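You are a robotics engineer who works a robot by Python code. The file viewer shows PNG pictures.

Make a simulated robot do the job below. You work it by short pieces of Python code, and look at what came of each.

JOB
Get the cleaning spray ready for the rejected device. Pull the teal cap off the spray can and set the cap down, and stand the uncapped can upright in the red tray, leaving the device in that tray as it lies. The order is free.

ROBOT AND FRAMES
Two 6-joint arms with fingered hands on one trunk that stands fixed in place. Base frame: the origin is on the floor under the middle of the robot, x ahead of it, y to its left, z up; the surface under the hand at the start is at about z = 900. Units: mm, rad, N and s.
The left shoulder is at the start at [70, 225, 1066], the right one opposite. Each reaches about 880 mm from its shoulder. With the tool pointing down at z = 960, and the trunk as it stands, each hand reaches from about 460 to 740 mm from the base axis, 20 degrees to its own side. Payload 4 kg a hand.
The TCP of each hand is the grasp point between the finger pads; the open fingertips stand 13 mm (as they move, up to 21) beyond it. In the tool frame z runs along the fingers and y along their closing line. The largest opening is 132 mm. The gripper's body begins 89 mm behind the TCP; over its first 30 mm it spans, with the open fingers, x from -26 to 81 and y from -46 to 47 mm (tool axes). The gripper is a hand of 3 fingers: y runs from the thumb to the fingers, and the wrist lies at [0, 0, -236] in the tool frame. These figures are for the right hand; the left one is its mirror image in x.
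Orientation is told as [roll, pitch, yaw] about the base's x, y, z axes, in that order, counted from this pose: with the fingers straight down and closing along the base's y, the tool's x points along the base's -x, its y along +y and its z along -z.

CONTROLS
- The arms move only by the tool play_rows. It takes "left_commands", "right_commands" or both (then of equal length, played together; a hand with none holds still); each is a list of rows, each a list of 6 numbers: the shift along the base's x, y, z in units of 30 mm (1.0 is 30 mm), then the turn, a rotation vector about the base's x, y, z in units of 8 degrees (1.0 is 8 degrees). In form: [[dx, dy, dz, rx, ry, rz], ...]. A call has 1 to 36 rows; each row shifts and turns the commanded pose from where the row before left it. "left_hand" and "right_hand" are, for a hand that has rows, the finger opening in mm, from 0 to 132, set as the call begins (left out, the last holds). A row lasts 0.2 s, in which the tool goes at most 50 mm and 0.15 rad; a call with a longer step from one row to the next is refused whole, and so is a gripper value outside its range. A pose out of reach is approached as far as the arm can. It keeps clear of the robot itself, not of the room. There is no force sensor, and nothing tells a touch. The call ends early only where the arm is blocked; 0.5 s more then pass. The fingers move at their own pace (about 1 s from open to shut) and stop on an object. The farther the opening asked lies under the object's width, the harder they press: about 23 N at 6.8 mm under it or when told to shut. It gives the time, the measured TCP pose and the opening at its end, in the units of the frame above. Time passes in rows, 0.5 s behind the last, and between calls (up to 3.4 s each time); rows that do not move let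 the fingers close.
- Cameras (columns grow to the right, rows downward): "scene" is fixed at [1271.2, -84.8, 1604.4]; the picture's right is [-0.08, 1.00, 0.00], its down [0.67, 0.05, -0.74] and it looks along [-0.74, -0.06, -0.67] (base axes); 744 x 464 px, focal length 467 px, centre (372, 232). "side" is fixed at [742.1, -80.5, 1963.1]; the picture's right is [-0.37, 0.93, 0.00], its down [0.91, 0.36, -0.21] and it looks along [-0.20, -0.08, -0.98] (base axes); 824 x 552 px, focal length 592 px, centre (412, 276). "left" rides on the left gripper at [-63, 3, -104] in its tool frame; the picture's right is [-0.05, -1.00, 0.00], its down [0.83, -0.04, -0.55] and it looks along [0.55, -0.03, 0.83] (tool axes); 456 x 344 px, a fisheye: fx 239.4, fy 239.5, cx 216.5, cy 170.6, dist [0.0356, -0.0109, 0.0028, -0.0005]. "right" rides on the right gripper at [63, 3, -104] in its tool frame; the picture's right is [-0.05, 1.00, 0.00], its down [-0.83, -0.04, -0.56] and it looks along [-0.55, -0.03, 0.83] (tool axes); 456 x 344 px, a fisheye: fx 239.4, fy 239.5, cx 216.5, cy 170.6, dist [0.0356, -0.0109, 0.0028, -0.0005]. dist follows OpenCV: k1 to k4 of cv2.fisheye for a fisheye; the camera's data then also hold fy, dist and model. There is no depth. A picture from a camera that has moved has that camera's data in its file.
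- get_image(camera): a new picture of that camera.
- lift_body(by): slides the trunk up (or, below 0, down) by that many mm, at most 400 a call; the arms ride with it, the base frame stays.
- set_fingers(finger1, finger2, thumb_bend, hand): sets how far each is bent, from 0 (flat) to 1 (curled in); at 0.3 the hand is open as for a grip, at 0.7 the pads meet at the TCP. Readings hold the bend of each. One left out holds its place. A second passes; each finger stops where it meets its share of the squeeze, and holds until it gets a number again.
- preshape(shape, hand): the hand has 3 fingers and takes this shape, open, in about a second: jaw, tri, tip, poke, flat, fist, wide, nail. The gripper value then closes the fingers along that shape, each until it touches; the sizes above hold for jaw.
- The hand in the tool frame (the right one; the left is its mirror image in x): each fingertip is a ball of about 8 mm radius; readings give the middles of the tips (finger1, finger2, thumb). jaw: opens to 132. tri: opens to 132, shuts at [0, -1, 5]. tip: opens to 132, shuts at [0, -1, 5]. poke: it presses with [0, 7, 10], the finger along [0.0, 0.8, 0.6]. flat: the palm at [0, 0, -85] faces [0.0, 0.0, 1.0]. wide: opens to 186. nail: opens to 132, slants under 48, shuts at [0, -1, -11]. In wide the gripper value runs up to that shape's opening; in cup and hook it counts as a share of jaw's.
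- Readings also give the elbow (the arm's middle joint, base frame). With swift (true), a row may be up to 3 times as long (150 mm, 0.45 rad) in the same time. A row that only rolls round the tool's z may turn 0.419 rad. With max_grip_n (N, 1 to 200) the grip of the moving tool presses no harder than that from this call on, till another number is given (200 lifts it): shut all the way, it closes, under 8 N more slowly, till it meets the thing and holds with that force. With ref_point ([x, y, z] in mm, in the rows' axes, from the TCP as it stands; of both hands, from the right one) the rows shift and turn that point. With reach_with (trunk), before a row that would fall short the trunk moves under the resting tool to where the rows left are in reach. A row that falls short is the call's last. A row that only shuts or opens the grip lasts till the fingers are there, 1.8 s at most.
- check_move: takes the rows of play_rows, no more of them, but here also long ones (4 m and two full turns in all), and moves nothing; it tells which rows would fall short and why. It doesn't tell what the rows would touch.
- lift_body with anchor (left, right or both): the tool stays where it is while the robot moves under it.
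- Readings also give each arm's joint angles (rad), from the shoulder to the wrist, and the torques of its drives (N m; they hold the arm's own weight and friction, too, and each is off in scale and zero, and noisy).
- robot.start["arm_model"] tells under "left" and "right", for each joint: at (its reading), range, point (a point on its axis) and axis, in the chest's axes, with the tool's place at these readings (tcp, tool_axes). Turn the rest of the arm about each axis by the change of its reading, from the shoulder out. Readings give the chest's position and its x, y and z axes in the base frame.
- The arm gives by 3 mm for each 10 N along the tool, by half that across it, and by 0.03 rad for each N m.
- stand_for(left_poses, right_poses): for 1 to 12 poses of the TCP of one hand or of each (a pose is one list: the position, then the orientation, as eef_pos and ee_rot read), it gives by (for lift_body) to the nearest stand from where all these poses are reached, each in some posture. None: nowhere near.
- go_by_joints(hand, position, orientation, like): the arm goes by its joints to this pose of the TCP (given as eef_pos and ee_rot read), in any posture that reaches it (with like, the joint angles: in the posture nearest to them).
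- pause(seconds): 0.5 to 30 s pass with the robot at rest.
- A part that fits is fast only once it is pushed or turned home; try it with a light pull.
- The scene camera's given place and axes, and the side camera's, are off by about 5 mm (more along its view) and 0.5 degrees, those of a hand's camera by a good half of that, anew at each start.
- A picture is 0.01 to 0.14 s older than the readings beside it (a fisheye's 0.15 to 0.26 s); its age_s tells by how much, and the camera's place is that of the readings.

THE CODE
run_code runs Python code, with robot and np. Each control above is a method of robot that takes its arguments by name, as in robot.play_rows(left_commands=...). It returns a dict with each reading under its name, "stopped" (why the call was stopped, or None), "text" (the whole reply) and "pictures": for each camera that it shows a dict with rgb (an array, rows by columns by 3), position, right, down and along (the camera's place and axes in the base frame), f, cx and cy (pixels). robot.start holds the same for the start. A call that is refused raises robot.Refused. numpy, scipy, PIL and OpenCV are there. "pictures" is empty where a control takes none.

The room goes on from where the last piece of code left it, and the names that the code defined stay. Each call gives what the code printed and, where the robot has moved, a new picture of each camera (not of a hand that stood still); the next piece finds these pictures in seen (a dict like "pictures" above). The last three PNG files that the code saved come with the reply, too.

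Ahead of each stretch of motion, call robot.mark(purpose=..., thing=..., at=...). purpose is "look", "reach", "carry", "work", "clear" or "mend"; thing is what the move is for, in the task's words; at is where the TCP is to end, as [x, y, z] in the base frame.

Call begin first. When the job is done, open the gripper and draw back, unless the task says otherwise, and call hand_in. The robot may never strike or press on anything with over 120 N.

Request:
begin()

```text
The code runs in /workdir/runs/start0.
time_s: 0.0
left_eef_pos: [548.4, 224.8, 1137.9]
left_ee_rot: [-0.001, 0.003, 0.002]
left_width: 132.0
left_shape: jaw
left_bend: [0.3, 0.3, 0.3]
left_fingertips: [[-11.9, 73.4, 5.1], [12.4, 73.3, 4.7], [0.4, -74.2, 4.3]]
left_joint angles: [2.812, 0.0, 0.0, 1.262, 0.0, -1.532, 1.571]
left_joint torques: [8.87, 0.22, -1.54, -4.89, 0.02, 0.05, -0.03]
left_elbow: [202.7, 224.9, 1360.2]
right_eef_pos: [422.4, -470.3, 1249.2]
right_ee_rot: [-0.002, 0.049, 0.004]
right_width: 131.9
right_shape: jaw
right_bend: [0.3, 0.3, 0.3]
right_fingertips: [[12.2, 73.6, 4.9], [-11.7, 74.2, 5.0], [0.1, -74.8, 4.4]]
right_joint angles: [3.0, 0.48, 0.0, 0.956, -0.532, -2.004, -1.873]
right_joint torques: [26.91, -8.59, -0.47, -6.09, -0.07, 0.23, -0.01]
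right_elbow: [140.4, -372.9, 1346.0]
trunk travel left (down, up): [-599.0, 241.0]
chest position: [19.9, -0.5, 1065.7]
chest axes: [[0.9998, 0.0001, -0.0191], [-0.0001, 1.0, 0.0], [0.0191, 0.0, 0.9998]]
at 0 s; pictures: scene, right, left, side
```

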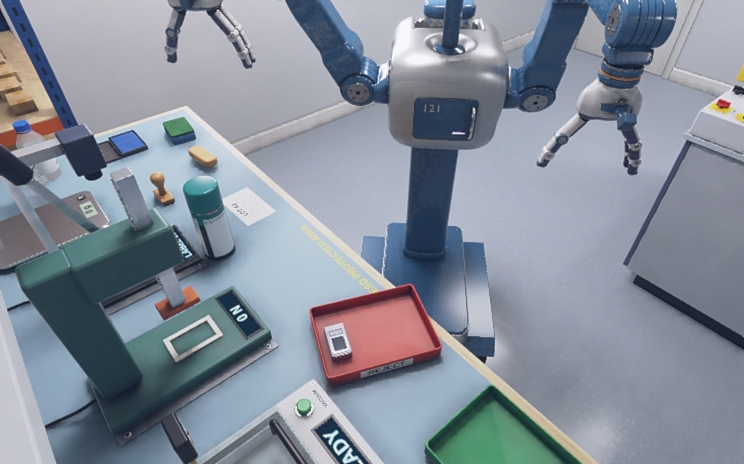

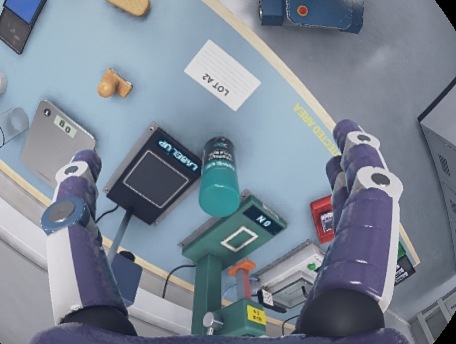

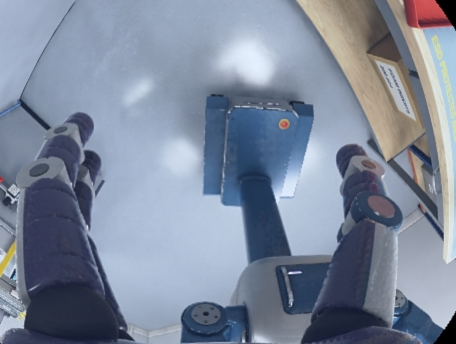

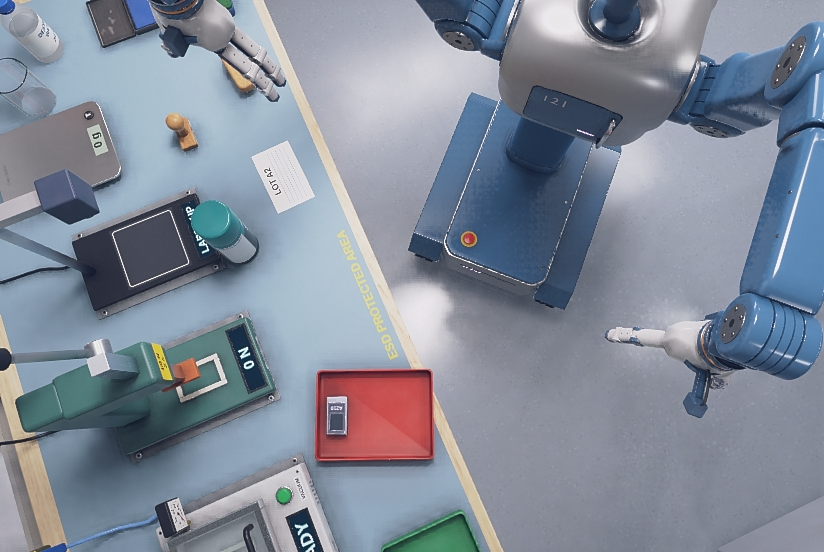

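```python
import numpy as np, cv2
from PIL import Image
S=robot.start
print(S.keys())
print(S['text'] if 'text' in S else '')
for k,v in S['pictures'].items():
    print(k,{a:b for a,b in v.items() if a!='rgb'})
print(S['arm_model'])
def crop(pic,box,name,sc=4):
    im=Image.fromarray(pic['rgb']).crop(box)
    im=im.resize((im.width*sc,im.height*sc),Image.BICUBIC); im.save(name)
P=S['pictures']
crop(P['scene'],(140,140,300,290),'a.png',6)
crop(P['side'],(160,160,320,300),'b.png',6)
crop(P['right'],(160,100,300,250),'c.png',6)
```

```text
dict_keys(['stopped', 'text', 'time_s', 'left_eef_pos', 'left_ee_rot', 'left_width', 'left_shape', 'left_bend', 'left_fingertips', 'left_joint angles', 'left_joint torques', 'left_elbow', 'right_eef_pos', 'right_ee_rot', 'right_width', 'right_shape', 'right_bend', 'right_fingertips', 'right_joint angles', 'right_joint torques', 'right_elbow', 'trunk travel left (down, up)', 'chest position', 'chest axes', 'pictures', 'arm_model'])
time_s: 0.0
left_eef_pos: [548.4, 224.8, 1137.9]
left_ee_rot: [-0.001, 0.003, 0.002]
left_width: 132.0
left_shape: jaw
left_bend: [0.3, 0.3, 0.3]
left_fingertips: [[-11.9, 73.4, 5.1], [12.4, 73.3, 4.7], [0.4, -74.2, 4.3]]
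left_joint angles: [2.812, 0.0, 0.0, 1.262, 0.0, -1.532, 1.571]
left_joint torques: [8.87, 0.22, -1.54, -4.89, 0.02, 0.05, -0.03]
left_elbow: [202.7, 224.9, 1360.2]
right_eef_pos: [422.4, -470.3, 1249.2]
right_ee_rot: [-0.002, 0.049, 0.004]
right_width: 131.9
right_shape: jaw
right_bend: [0.3, 0.3, 0.3]
right_fingertips: [[12.2, 73.6, 4.9], [-11.7, 74.2, 5.0], [0.1, -74.8, 4.4]]
right_joint angles: [3.0, 0.48, 0.0, 0.956, -0.532, -2.004, -1.873]
right_joint torques: [26.91, -8.59, -0.47, -6.09, -0.07, 0.23, -0.01]
right_elbow: [140.4, -372.9, 1346.0]
trunk travel left (down, up): [-599.0, 241.0]
chest position: [19.9, -0.5, 1065.7]
chest axes: [[0.9998, 0.0001, -0.0191], [-0.0001, 1.0, 0.0], [0.0191, 0.0, 0.9998]]
scene {'position': array([1271.2,  -84.8, 1604.4]), 'right': array([-0.08  ,  0.9968,  0.    ]), 'down': array([ 0.6678,  0.0536, -0.7424]), 'along': array([-0.74  , -0.0594, -0.6699]), 'f': 466.6, 'cx': 372.0, 'cy': 232.0, 'age_s': 0.048}
right {'position': array([ 364.7, -466.4, 1356.9]), 'right': array([ 0.0483,  0.9988, -0.007 ]), 'down': array([ 0.8577, -0.038 ,  0.5127]), 'along': array([ 0.5118, -0.0308, -0.8586]), 'f': 239.4, 'cx': 216.5, 'cy': 170.6, 'fy': 239.5, 'dist': array([ 0.0356, -0.0109,  0.0028, -0.0005]), 'model': 'fisheye', 'age_s': 0.236}
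left {'position': array([ 609.7,  229. , 1242.5]), 'right': array([ 0.052 , -0.9987,  0.0011]), 'down': array([-0.8308, -0.0427,  0.555 ]), 'along': array([-0.5543, -0.0297, -0.8318]), 'f': 239.4, 'cx': 216.5, 'cy': 170.6, 'fy': 239.5, 'dist': array([ 0.0356, -0.0109,  0.0028, -0.0005]), 'model': 'fisheye', 'age_s': 0.235}
side {'position': array([ 742.1,  -80.5, 1963.1]), 'right': array([-0.3694,  0.9293,  0.    ]), 'down': array([ 0.908 ,  0.361 , -0.2128]), 'along': array([-0.1978, -0.0786, -0.9771]), 'f': 591.7, 'cx': 412.0, 'cy': 276.0, 'age_s': 0.04}
{'left': {'at': [2.81103, 0.0, 0.0, 1.26187, 0.0, -1.53153, 1.5708], 'range': [[-1.15192, 2.96706], [-0.40143, 2.56563], [0.0, 0.0], [0.03491, 2.51327], [-2.86234, 2.86234], [-2.00713, 2.00713], [-3.00197, 3.00197]], 'point': [[49.6, 155.0, 1.4], [49.6, 225.0, 1.4], [79.3, 225.0, 93.5], [177.0, 225.0, 299.2], [278.7, 225.0, 329.0], [494.6, 225.0, 328.4], [496.6, 225.0, 273.4]], 'axis': [[0.0, -1.0, 0.0], [-0.9519, 0.0, 0.3065], [0.0, 0.0, 0.0], [0.0, 1.0, 0.0], [-1.0, 0.0, 0.0025], [0.0, -1.0, 0.0], [-0.0367, 0.0, 0.9993]], 'slides': [False, False, False, False, False, False, False], 'tcp': [503.2, 225.0, 92.2], 'tool_axes': [[-0.9993, 0.0001, -0.0367], [0.0001, 1.0, 0.0], [0.0367, 0.0, -0.9993]]}, 'right': {'at': [3.00109, 0.47944, 0.0, 0.95592, -0.5325, -2.00346, -1.87309], 'range': [[-1.15192, 2.96706], [-0.40143, 2.56563], [0.0, 0.0], [0.03491, 2.51327], [-2.86234, 2.86234], [-2.00713, 2.00713], [-3.00197, 3.00197]], 'point': [[49.6, -155.0, 1.4], [49.6, -225.0, 1.4], [60.0, -269.6, 86.6], [114.1, -373.8, 281.8], [188.2, -412.1, 347.1], [376.6, -469.5, 435.4], [375.9, -469.7, 380.4]], 'axis': [[0.0, -1.0, 0.0], [0.9926, 0.0, -0.1212], [0.0, 0.0, 0.0], [0.0559, 0.8873, 0.4578], [0.8729, -0.266, 0.409], [-0.2943, -0.9557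, 0.0063], [-0.0127, -0.0027, -0.9999]], 'slides': [False, False, False, False, False, False, False], 'tcp': [373.6, -470.2, 199.0], 'tool_axes': [[-0.9999, -0.0036, 0.0127], [-0.0036, 1.0, -0.0027], [-0.0127, -0.0027, -0.9999]]}}
at 0 s; pictures: a.png, b.png, c.png
```

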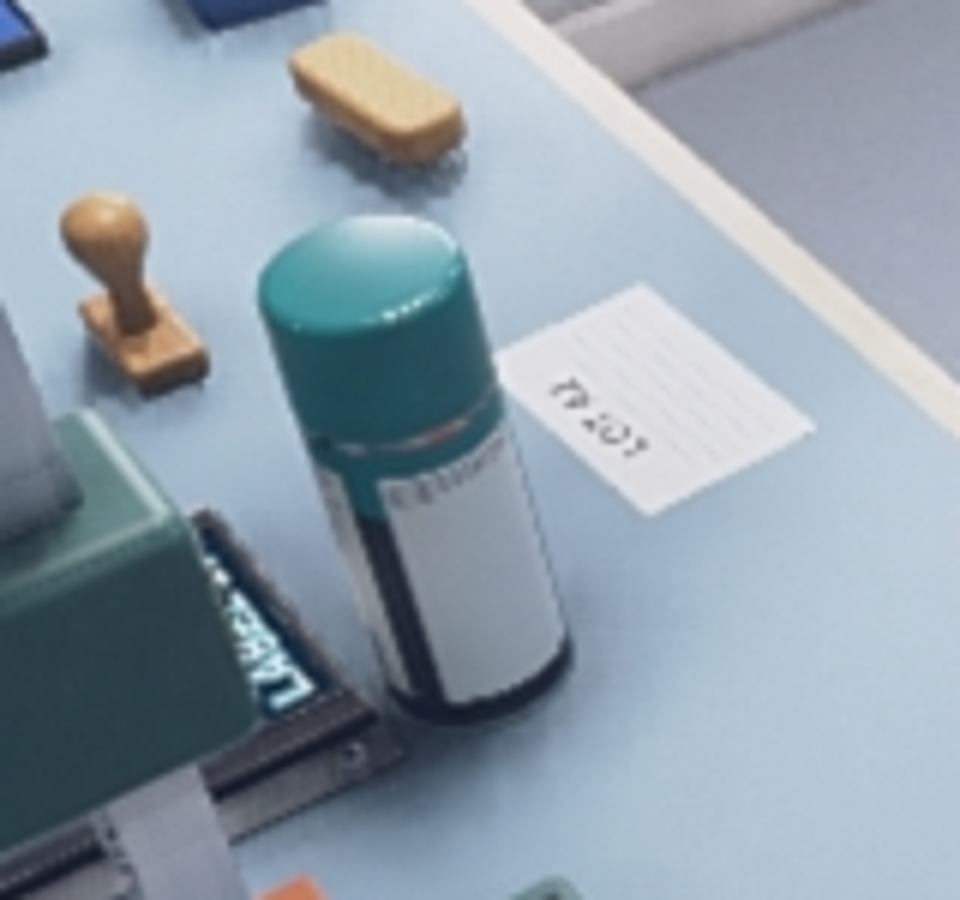

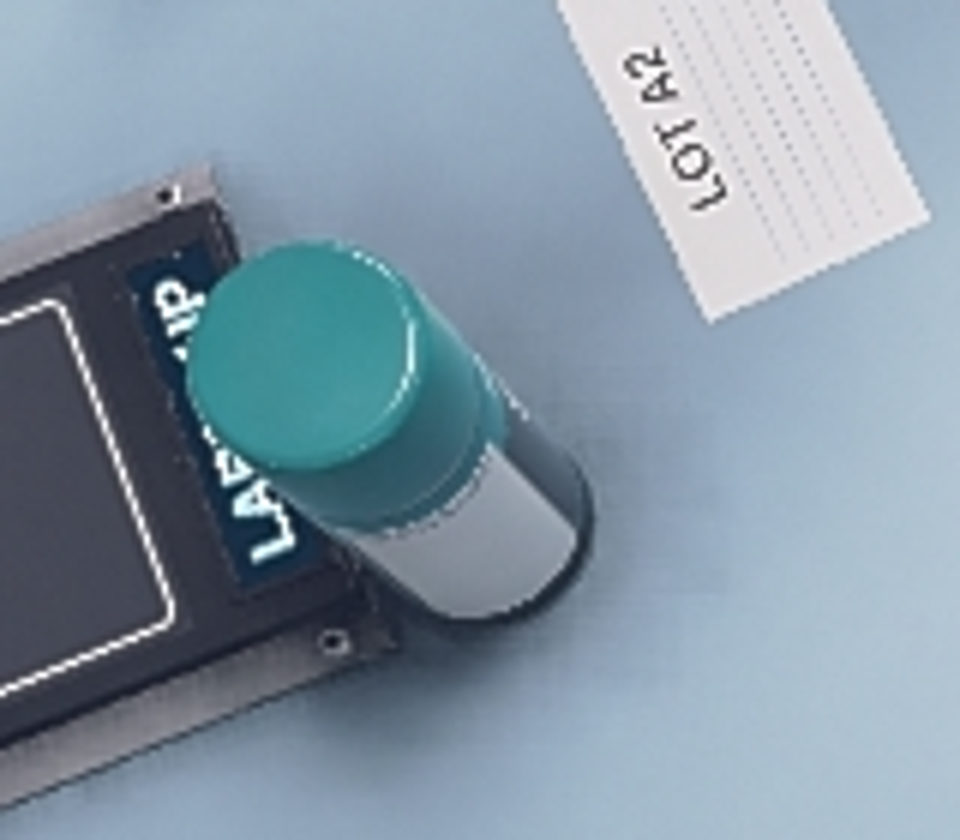

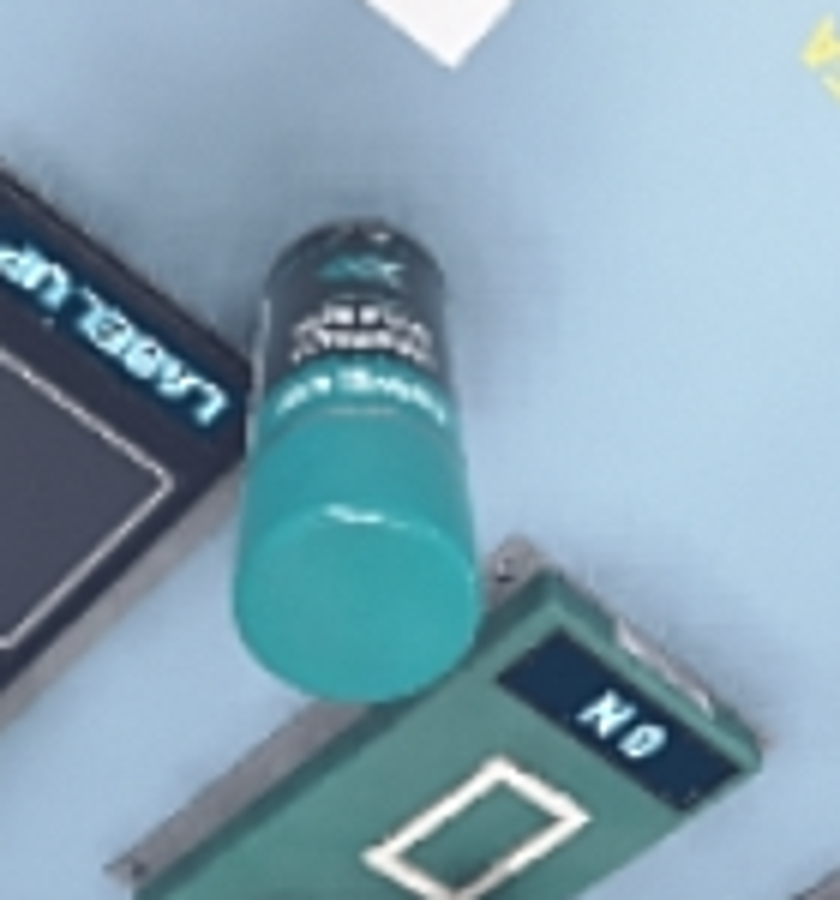

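```python
def ray(p,u,v):
    if p.get('model')=='fisheye':
        K=np.array([[p['f'],0,p['cx']],[0,p['fy'],p['cy']],[0,0,1]])
        x=cv2.fisheye.undistortPoints(np.array([[[u,v]]],float),K,np.array(p['dist']))[0,0]
    else: x=[(u-p['cx'])/p['f'],(v-p['cy'])/p['f']]
    d=p['right']*x[0]+p['down']*x[1]+p['along']
    return np.array(p['position']),d/np.linalg.norm(d)
def proj(p,X):
    X=np.atleast_2d(X)-p['position']
    c=np.stack([X@p['right'],X@p['down'],X@p['along']],1)
    if p.get('model')=='fisheye':
        r=np.hypot(c[:,0],c[:,1]); th=np.arctan2(r,c[:,2]); k=p['dist']
        td=th*(1+k[0]*th**2+k[1]*th**4+k[2]*th**6+k[3]*th**8)
        return np.stack([p['f']*td*c[:,0]/r+p['cx'],p['fy']*td*c[:,1]/r+p['cy']],1)
    return np.stack([p['f']*c[:,0]/c[:,2]+p['cx'],p['f']*c[:,1]/c[:,2]+p['cy']],1)
def tri(*obs):
    A=np.zeros((3,3));b=np.zeros(3);rs=[]
    for p,u,v in obs:
        o,d=ray(p,u,v);M=np.eye(3)-np.outer(d,d);A+=M;b+=M@o;rs.append((o,M))
    X=np.linalg.solve(A,b)
    return X.round(1),[round(float(np.linalg.norm(M@(X-o))),1) for o,M in rs]
def onz(p,u,v,z):
    o,d=ray(p,u,v);return (o+d*(z-o[2])/d[2]).round(1)
sc,sd,rc=P['scene'],P['side'],P['right']
def c(x0,y0,s,u,v): return (x0+(u+.5)/s-.5,y0+(v+.5)/s-.5)
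print('cap top',tri((sc,*c(140,140,6,362,275)),(sd,*c(160,160,6,302,355)),(rc,*c(160,100,6,357,605))))
print('cap top',tri((sc,*c(140,140,6,362,275)),(sd,*c(160,160,6,302,355))))
print('paper',tri((sc,*c(140,140,6,650,518)),(sd,*c(160,160,6,711,324)),(rc,*c(160,100,6,453,70))))
print('paper',tri((sc,*c(140,140,6,817,428)),(sd,*c(160,160,6,931,217))))
crop(sc,(290,270,460,400),'a.png',6)
crop(sd,(300,350,460,480),'b.png',6)
crop(rc,(0,0,456,344),'c.png',3)
```

```text
cap top (array([ 587.6, -474. , 1076.4]), [7.8, 8.8, 3.5])
cap top (array([ 595. , -467.8, 1087.4]), [6.7, 6.7])
paper (array([ 503.7, -437.4,  904.4]), [8.7, 7.9, 3.2])
paper (array([ 454.1, -382.3,  915.5]), [7.6, 7.6])
at 0 s; pictures: a.png, b.png, c.png
```

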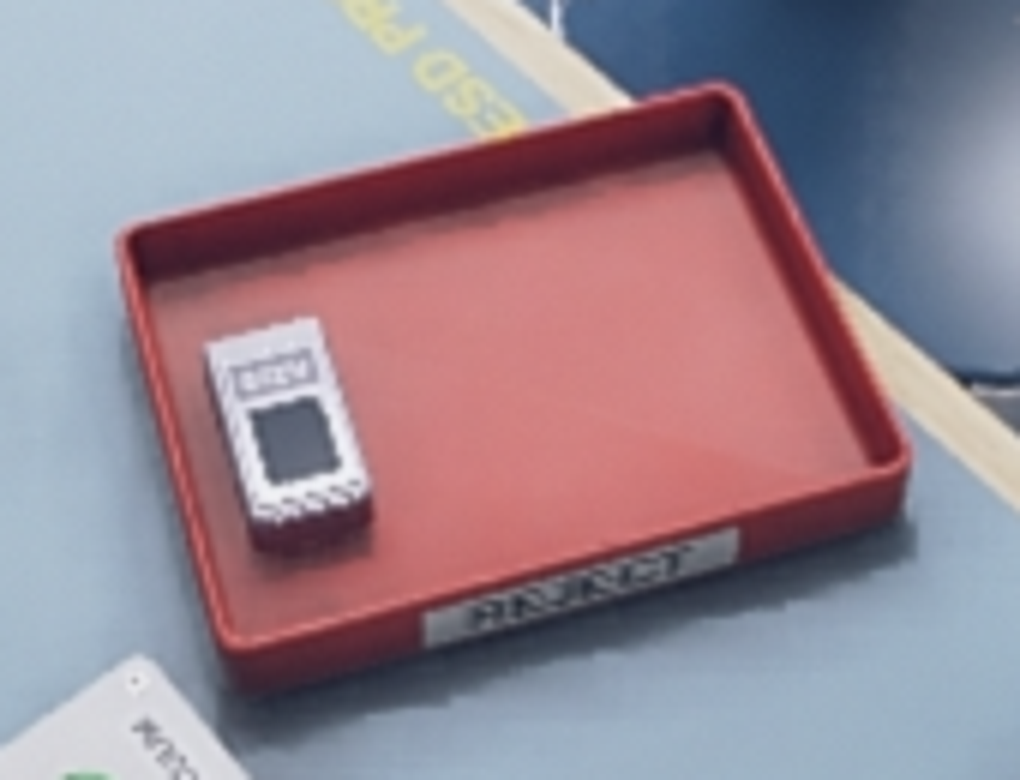

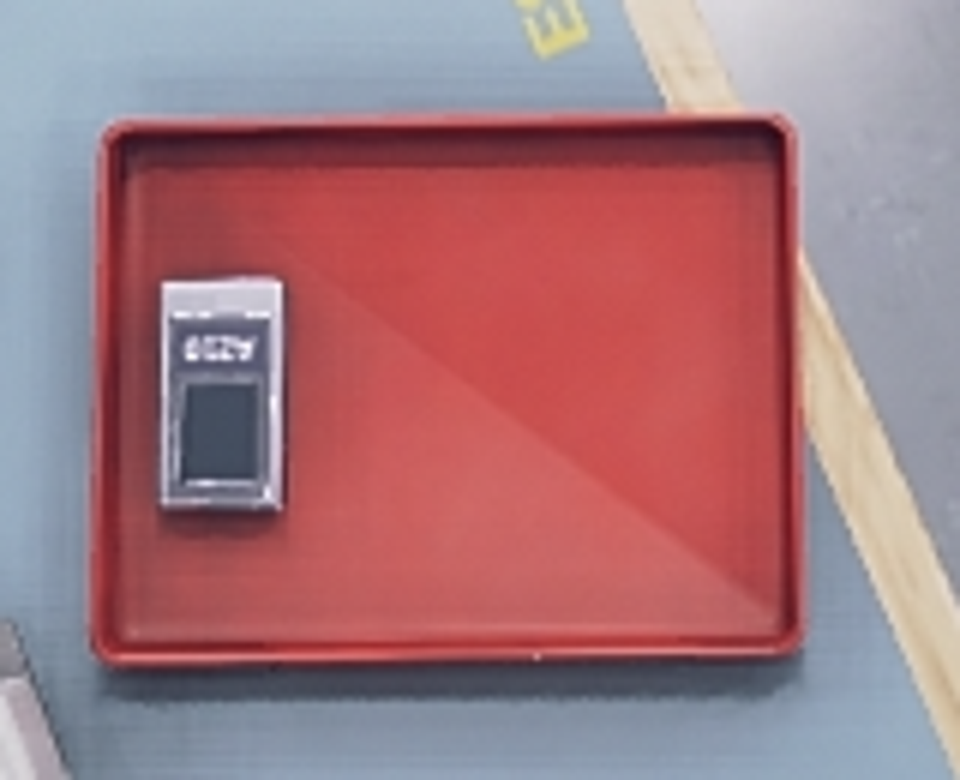

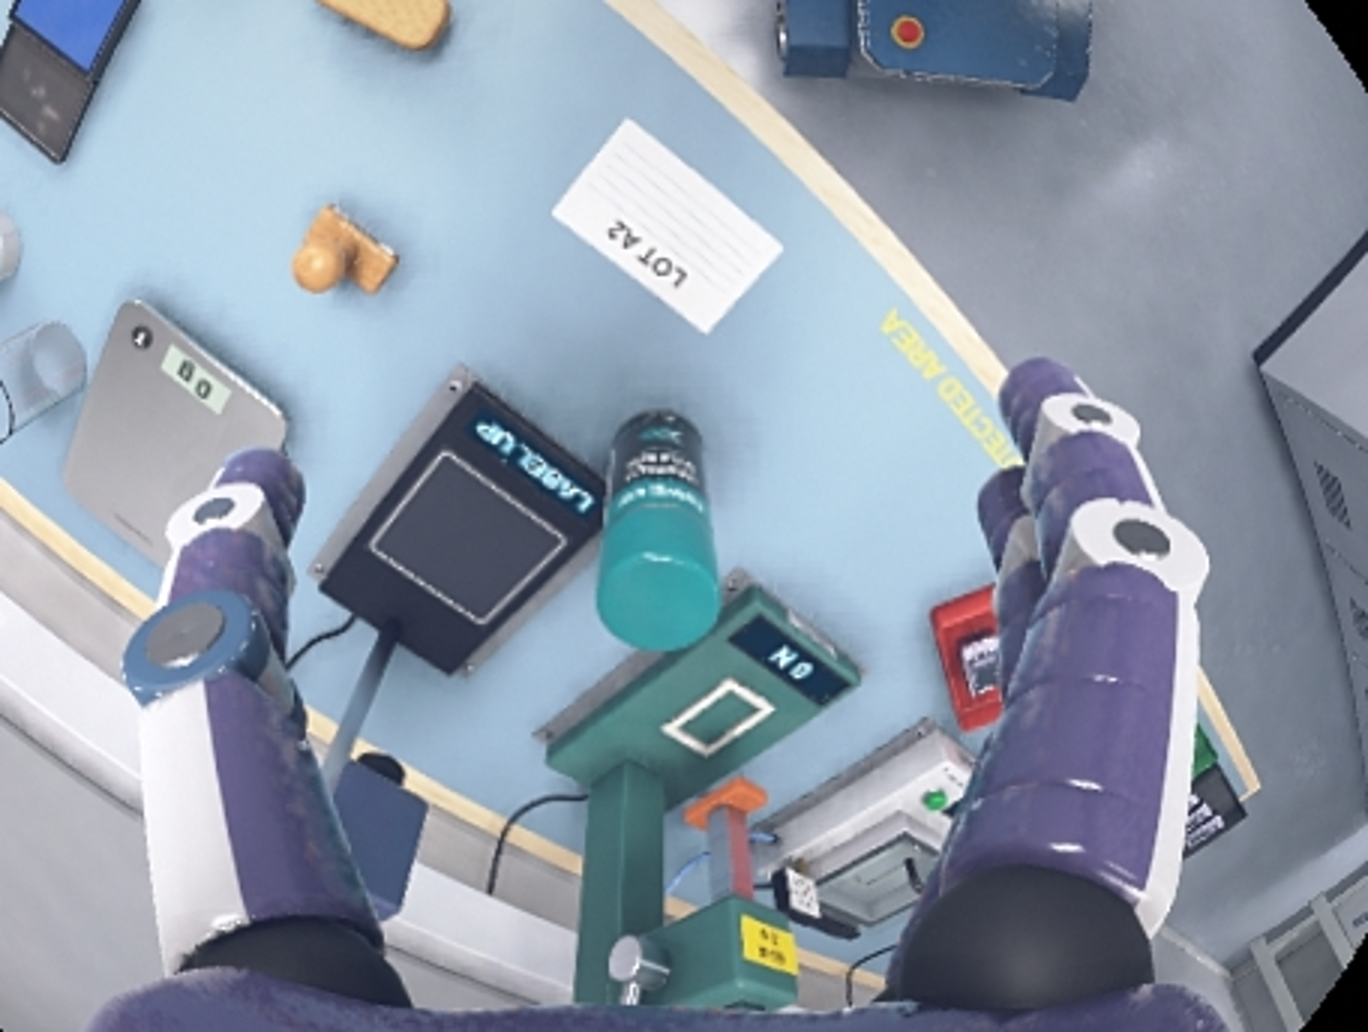

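```python
from scipy.spatial.transform import Rotation as Rot
R0=np.diag([-1.,1,-1])
def Rtool(rpy): return Rot.from_euler('xyz',rpy).as_matrix()@R0
def tips(r,h): return np.array(r[h+'_eef_pos'])+np.array(r[h+'_fingertips'])@Rtool(r[h+'_ee_rot']).T
def overlay(p,pts,box,name,s=5,lines=None):
    im=np.array(Image.fromarray(p['rgb']).crop(box).resize(((box[2]-box[0])*s,(box[3]-box[1])*s),Image.BICUBIC))
    if len(pts):
        for u,v in proj(p,np.array(pts)):
            cv2.circle(im,(int(round((u-box[0]+.5)*s-.5)),int(round((v-box[1]+.5)*s-.5))),2,(255,0,0),-1)
    Image.fromarray(im).save(name); return im
T=np.vstack([tips(S,'left'),tips(S,'right')]);print(T);print(proj(sc,T));print(proj(sd,T))
a=overlay(sc,T,(150,0,280,90),'x.png',6);b=overlay(sc,T,(520,100,650,190),'x.png',6)
Image.fromarray(np.vstack([a,b])).save('a.png')
a=overlay(sd,T,(150,10,300,110),'x.png',6);b=overlay(sd,T,(590,315,740,425),'x.png',6)
Image.fromarray(np.vstack([a,b])).save('b.png')
```

```text
[[ 560.13761288  298.21848535 1132.6909259 ]
 [ 535.83917033  298.07028825 1133.16392379]
 [ 548.13573368  150.59506016 1133.67542115]
 [ 409.67316984 -396.76026606 1244.75642865]
 [ 433.53693671 -396.06500689 1243.48471889]
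 [ 422.39117045 -545.10928419 1244.95960831]]
[[621.79116675 172.71168234]
 [617.51880018 164.71860492]
 [535.16424304 164.62314792]
 [246.09407435  62.91365513]
 [243.03915052  68.64559557]
 [168.47567734  62.97831693]]
[[715.34103687 383.25531363]
 [720.09575555 366.69388218]
 [616.02161089 335.7000098 ]
 [284.25179241  79.52711587]
 [277.55328264  95.28907599]
 [180.42871511  50.67584379]]
at 0 s; pictures: a.png, x.png, b.png
```

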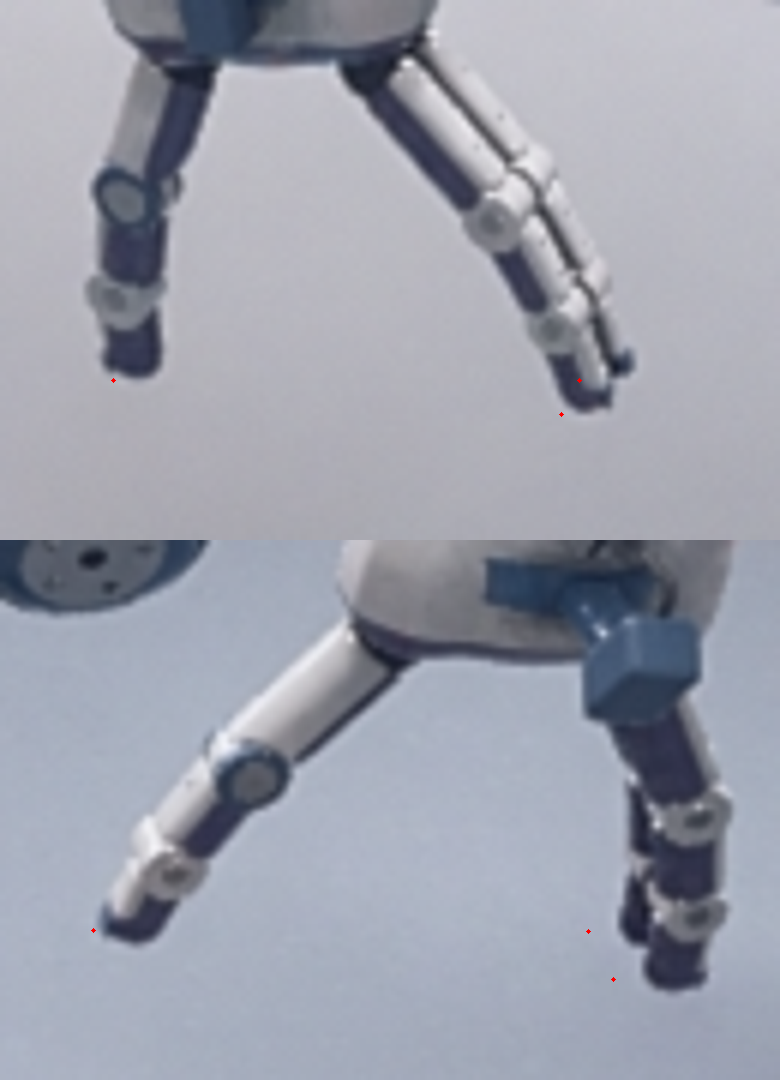

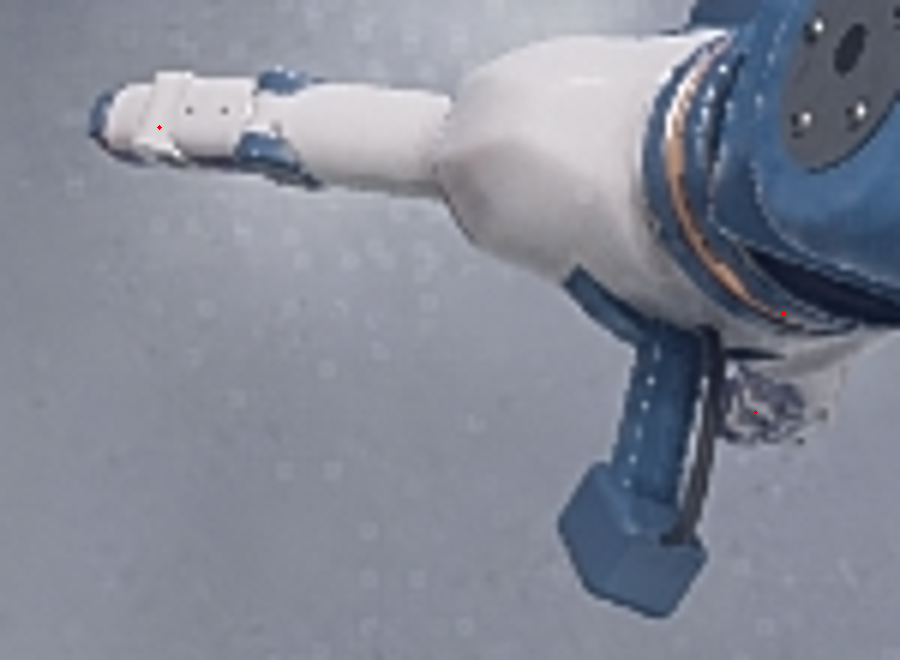

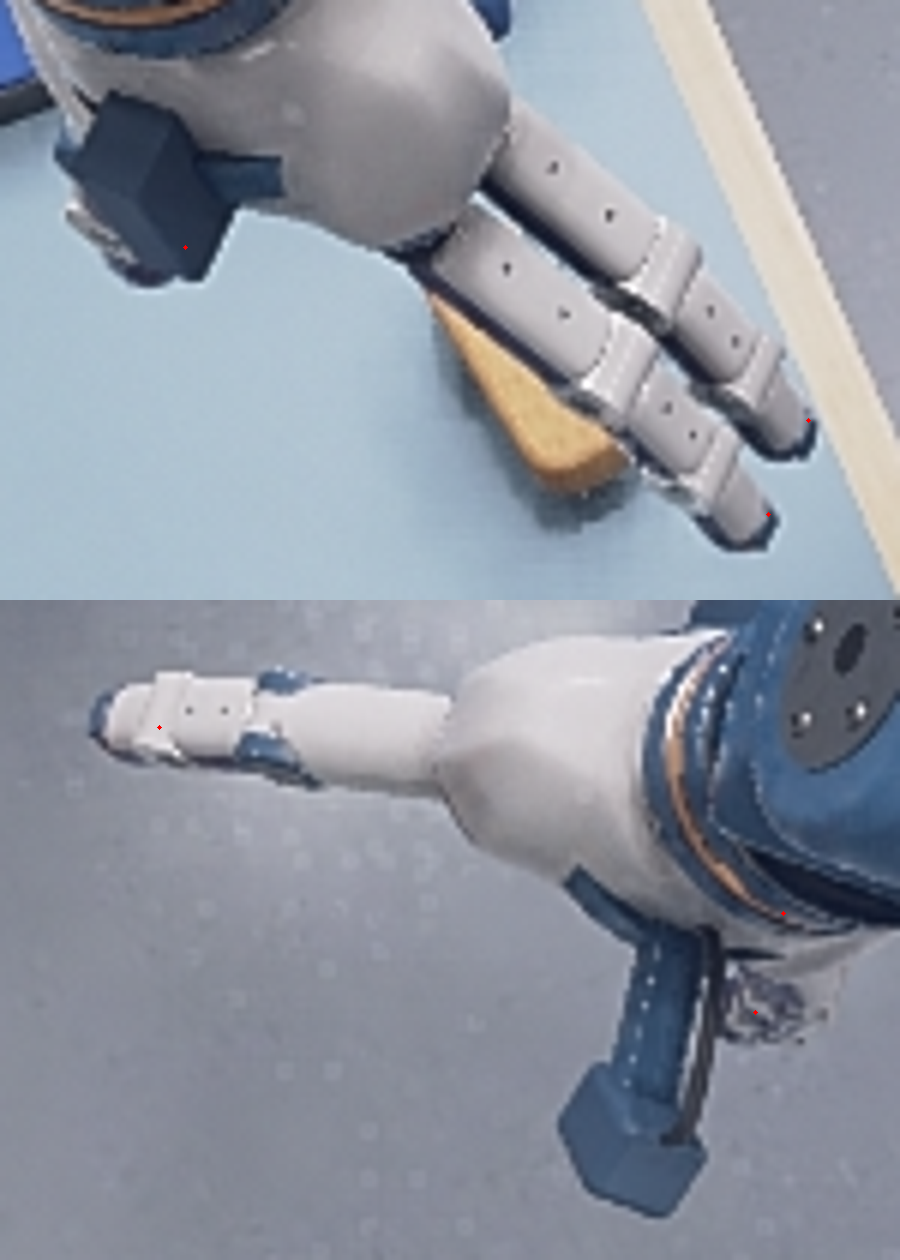

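```python
crop(sd,(160,90,340,230),'a.png',6)
crop(sd,(200,290,320,420),'b.png',7)
crop(sc,(150,270,330,430),'c.png',6)
```

```text
at 0 s; pictures: a.png, b.png, c.png
```

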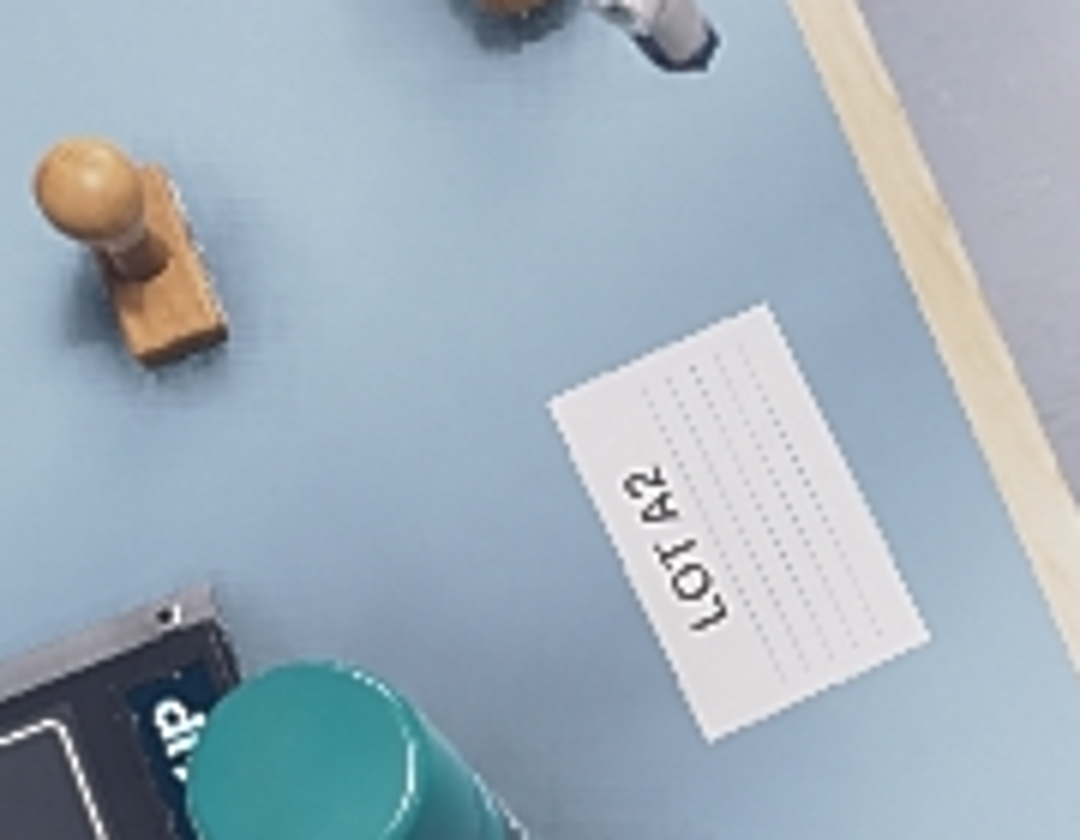

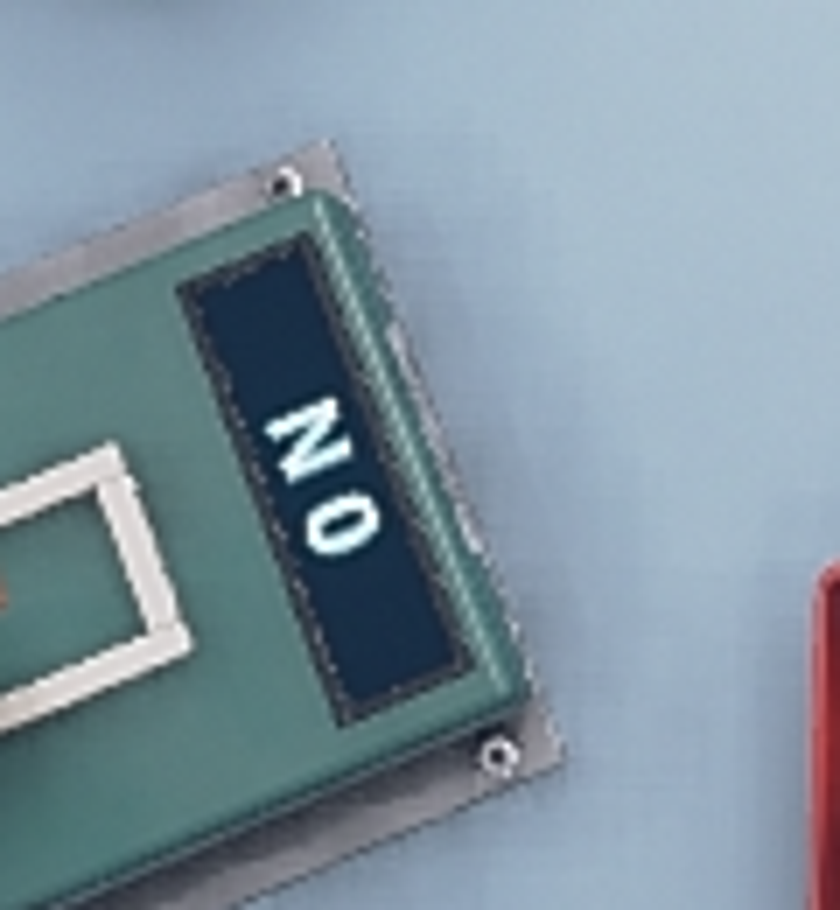

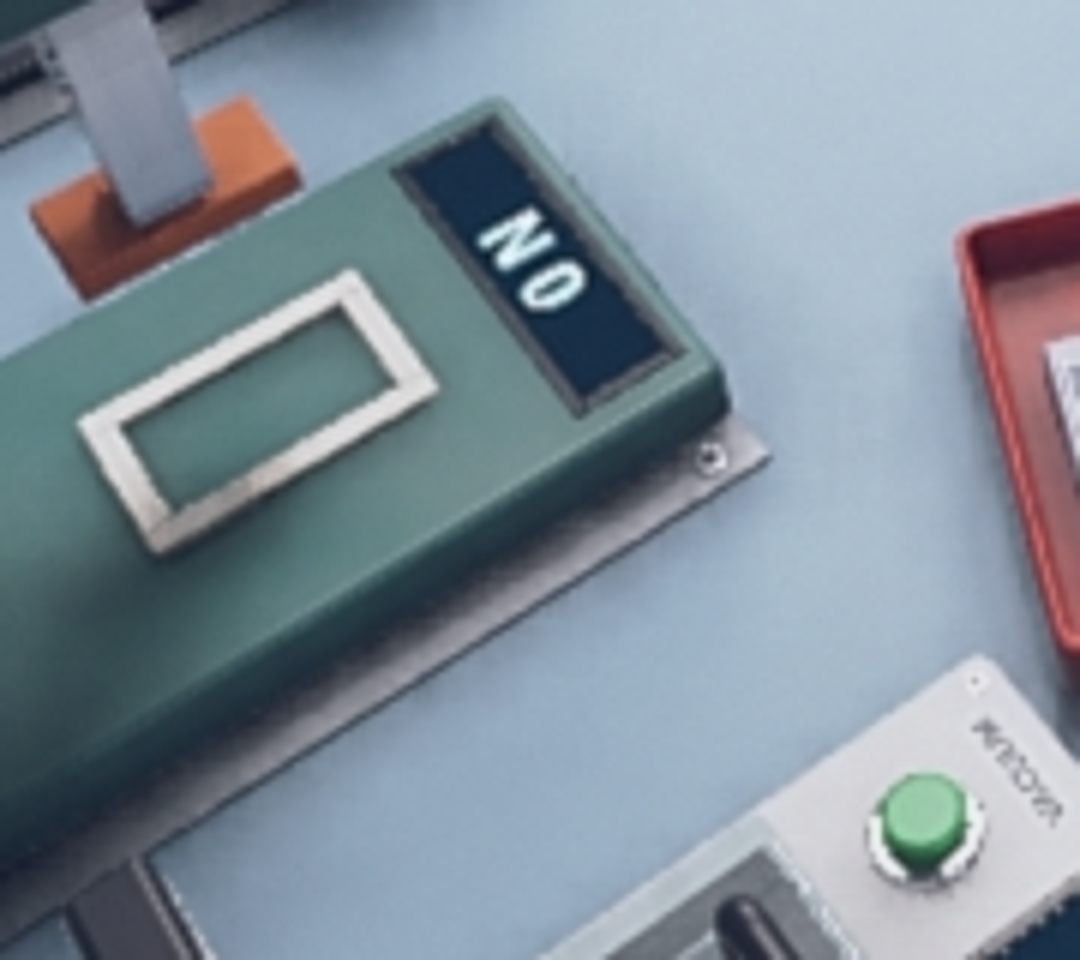

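```python
from scipy.optimize import least_squares
lc=P['left']
F={
'pA':{'sc':c(140,140,6,650,518),'sd':c(160,90,6,711,744),'rc':c(0,0,3,707,335)},
'pB':{'sc':c(140,140,6,817,428),'sd':c(160,90,6,931,637),'rc':c(0,0,3,784,247)},
'pC':{'sc':c(140,140,6,641,282),'sd':c(160,90,6,765,302),'rc':c(0,0,3,627,117)},
'pD':{'sd':c(160,90,6,546,404),'rc':c(0,0,3,551,213)},
'stamp':{'sc':c(140,140,6,104,233),'sd':c(160,90,6,89,190),'rc':c(0,0,3,319,265)},
'screw1':{'sc':c(150,270,6,710,456),'sd':c(200,290,7,497,755)},
'screw2':{'sd':c(200,290,7,283,185),'rc':c(160,100,6,505,568)},
'screw3':{'sc':c(140,140,6,352,752),'sd':c(160,160,6,333,640)},
'screw4':{'sd':c(160,90,6,166,614),'rc':c(0,0,3,455,385)},
'fr1':{'sc':c(150,270,6,350,268),'sd':c(200,290,7,115,440),'rc':c(160,100,6,498,757)},
'fr2':{'sc':c(150,270,6,439,387),'sd':c(200,290,7,193,648),'rc':c(160,100,6,589,819)},
'O':{'sc':c(150,270,6,552,285),'sd':c(200,290,7,342,526),'rc':c(160,100,6,642,741)},
'btn':{'sc':c(150,270,6,924,807),'sd':(283.2,495.5)},
'cap':{'sc':c(140,140,6,362,275),'sd':c(160,160,6,302,355),'rc':c(160,100,6,357,605)},
't1':{'sc':c(290,270,6,127,238),'sd':c(300,350,6,111,128)},
't2':{'sc':c(290,270,6,727,90),'sd':c(300,350,6,787,122)},
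't3':{'sc':c(290,270,6,901,470),'sd':c(300,350,6,793,647)},
't4':{'sc':c(290,270,6,230,650),'sd':c(300,350,6,103,654)},
'estop':{'sd':(468.5,239),'rc':c(0,0,3,906,31),'lc':(284.5,124)},
}
K=[(T[0],'sc',c(520,100,6,676,424)),(T[1],'sc',c(520,100,6,646,380)),(T[2],'sc',c(520,100,6,132,378)),
(T[3],'sc',c(150,0,6,612,354)),(T[4],'sc',c(150,0,6,583,388)),(T[5],'sc',c(150,0,6,134,355)),
(T[3],'sd',c(150,10,6,785,432)),(T[4],'sd',c(150,10,6,745,522)),(T[2],'sd',c(590,315,6,122,125))]
cams={'sc':sc,'sd':sd,'rc':rc,'lc':lc}
def adj(p,x):
    q=dict(p);Rm=Rot.from_rotvec(x[3:]).as_matrix()
    q['position']=p['position']+x[:3]
    for k in('right','down','along'):q[k]=Rm@p[k]
    return q
names=list(F)
X0=np.array([tri(*[(cams[k],*v) for k,v in F[n].items()])[0] for n in names])
def res(x):
    cs={k:adj(cams[k],x[6*i:6*i+6]) for i,k in enumerate(cams)}
    X=x[24:].reshape(-1,3);r=[]
    for i,k in enumerate(cams):
        s=1 if i<2 else .55
        r+=list(x[6*i:6*i+3]/(5*s))+list(x[6*i+3:6*i+6]/(.009*s))
    for n,Xi in zip(names,X):
        for k,v in F[n].items(): r+=list((proj(cs[k],Xi)[0]-v)/(.6 if n not in('cap','estop') else 1.2))
    for Xi,k,v in K: r+=list((proj(cs[k],Xi)[0]-v)/1.2)
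    r+=list((X[1:4,2]-X[0,2])/.5)
    i=names.index('t1'); r+=list((X[i+1:i+4,2]-X[i,2])/.7)
    return np.array(r)
o=least_squares(res,np.r_[np.zeros(24),X0.ravel()],x_scale='jac')
print(o.cost,len(o.fun));np.set_printoptions(suppress=True,linewidth=150,precision=3)
print(o.x[:24].reshape(4,6))
XF=dict(zip(names,o.x[24:].reshape(-1,3).round(1)))
for n in names:print(n,XF[n])
CO={k:o.x[6*i:6*i+6] for i,k in enumerate(cams)}
sc2,sd2,rc2=[adj(cams[k],CO[k]) for k in('sc','sd','rc')]
print(o.fun.round(1))
```

```text
11.532669516886397 142
[[-5.156 -0.265 -5.424 -0.003 -0.005  0.011]
 [-0.366  0.144  0.875  0.005  0.003 -0.004]
 [-1.256 -0.599  2.574 -0.001 -0.002  0.002]
 [-0.085  0.623 -0.171  0.002  0.    -0.001]]
pA [ 503.4 -439.3  898.3]
pB [ 445.3 -389.1  898.3]
pC [ 359.9 -484.7  898.4]
pD [ 417.7 -535.6  898.3]
stamp [ 424.5 -668.8  959.2]
screw1 [ 817.  -310.2  906.4]
screw2 [ 705.9 -421.8  902.4]
screw3 [ 639.4 -502.2  906.2]
screw4 [ 528.  -613.4  904.8]
fr1 [ 779.9 -424.4  932.9]
fr2 [ 818.9 -384.3  933.5]
O [ 778.5 -364.2  929.6]
btn [ 945.9 -215.6  962.5]
cap [ 588.6 -475.7 1072.3]
t1 [ 744.7 -247.6  923.8]
t2 [670.8 -67.1 923.9]
t3 [806.9 -13.6 923.8]
t4 [ 879.4 -192.9  923.8]
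estop [221.8 -94.2 257.1]
[-1.  -0.1 -1.1 -0.3 -0.5  1.2 -0.1  0.   0.2  0.5  0.4 -0.4 -0.5 -0.2  0.9 -0.1 -0.4  0.5 -0.   0.2 -0.1  0.4  0.  -0.2 -0.  -0.3 -0.3  0.4  0.1
 -0.4  0.2 -0.4 -0.1  0.3 -0.2 -0.1  0.3  0.3 -0.2  0.  -0.1 -0.2 -0.  -0.2  0.1  0.2 -0.1 -0.3 -0.   0.4 -0.1 -0.2 -0.  -0.   0.   0.   0.3 -0.
 -0.4  0.3 -0.1 -0.   0.1  0.   0.4  0.1 -0.5  0.2  0.1  0.2 -0.3 -0.3  0.4  0.  -0.1  0.1 -0.2 -0.1  0.4 -0.1  0.1  0.4 -0.2 -0.5  0.3  0.3 -0.2
 -0.   0.2  0.1 -0.5  0.   0.6 -0.  -0.1  0.1 -0.8 -0.5  0.6  0.5  0.1  0.5  0.  -0.4  0.7 -0.1 -0.7 -0.2  0.4  0.1 -0.4 -0.2 -0.4 -0.3  0.2  0.3
 -0.5 -0.  -1.4  0.3 -0.8 -0.3  0.7 -0.4 -0.7  0.1  0.7  0.2  0.8 -0.1 -0.4 -0.5 -0.4  0.1  1.5  0.6 -0.   0.1 -0.   0.2 -0.1  0. ]
at 0 s; pictures: none, as the robot has not moved
```

```python
def circ(cx,cy,z,r,n=36):
    a=np.linspace(0,2*np.pi,n,endpoint=False);return np.stack([cx+r*np.cos(a),cy+r*np.sin(a),z+0*a],1)
pts=np.vstack([circ(588.6,-475.7,z,r) for z,r in((1072,28.5),(1025,28.5),(900,28.5))])
overlay(sc2,pts,(170,165,250,270),'a.png',9);overlay(sd2,pts,(180,190,270,275),'b.png',10);overlay(rc2,pts,(185,125,255,225),'c.png',9)
```

```text
at 0 s; pictures: a.png, b.png, c.png
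```

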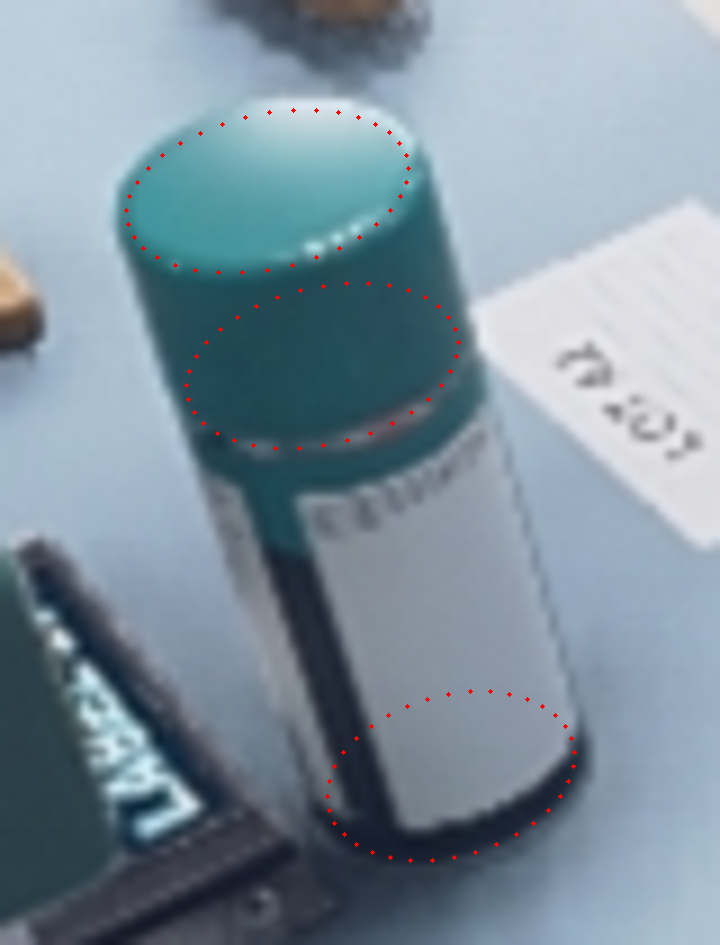

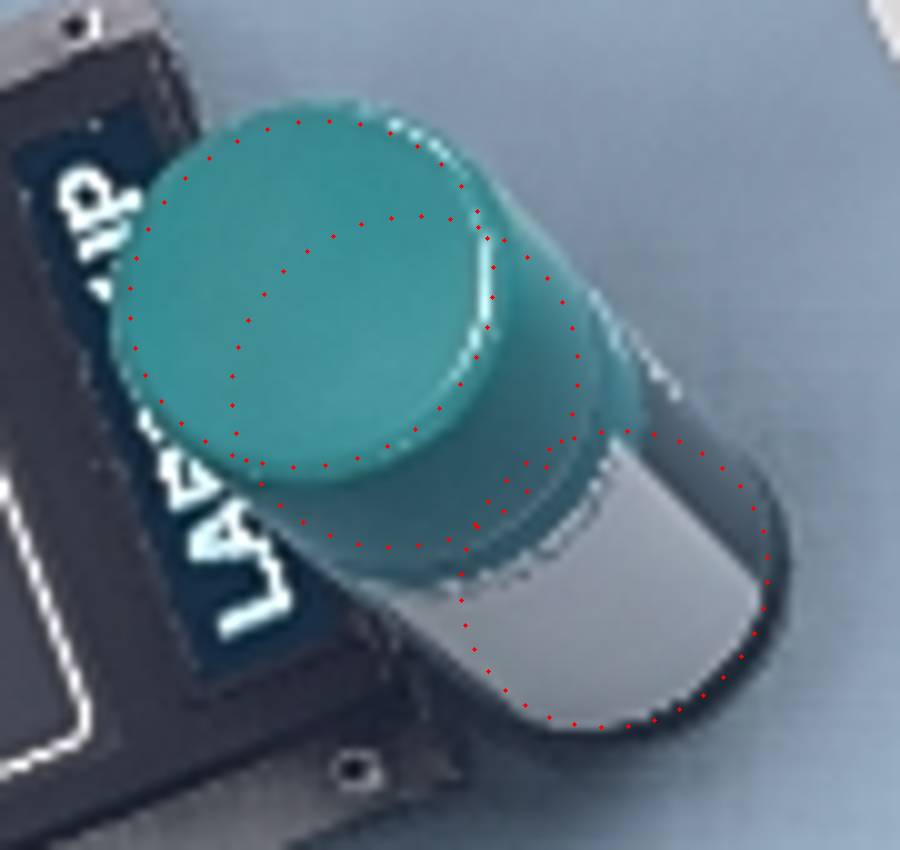

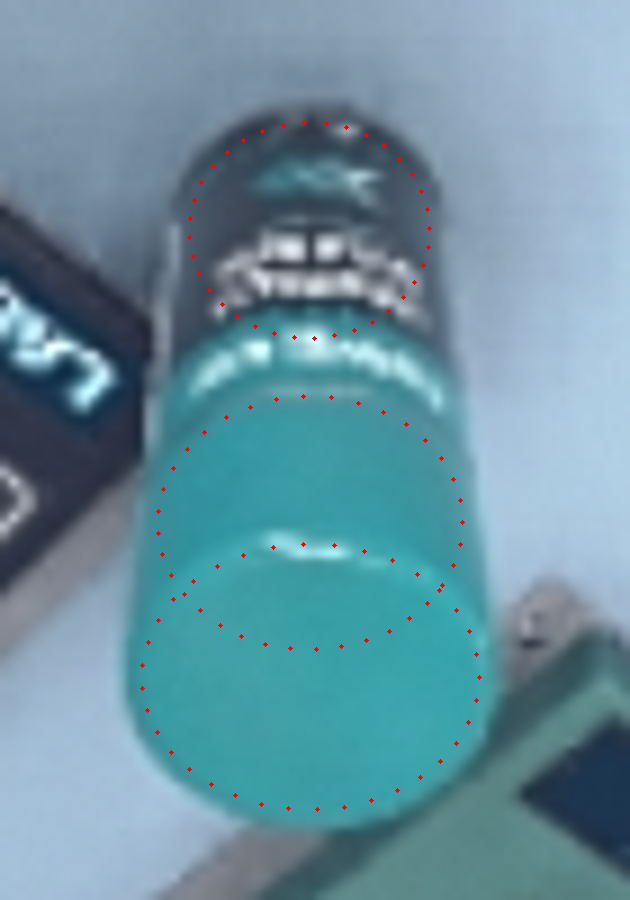

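```python
pts=np.vstack([circ(588.4,-475.4,z,r) for z,r in((1071,31.7),(1027,32),(899,32))])
a=overlay(sc2,pts,(170,165,250,270),'a.png',9);b=overlay(sd2,pts,(180,190,270,275),'b.png',10);cc=overlay(rc2,pts,(185,125,255,225),'c.png',9)
W=Image.new('RGB',(720+900+630,945));W.paste(Image.fromarray(a),(0,0));W.paste(Image.fromarray(b),(720,0));W.paste(Image.fromarray(cc),(1620,0));W.save('a.png')
crop(sc,(0,100,230,340),'b.png',5);crop(sd,(0,150,240,470),'c.png',4)
```

```text
at 0 s; pictures: b.png, c.png
```

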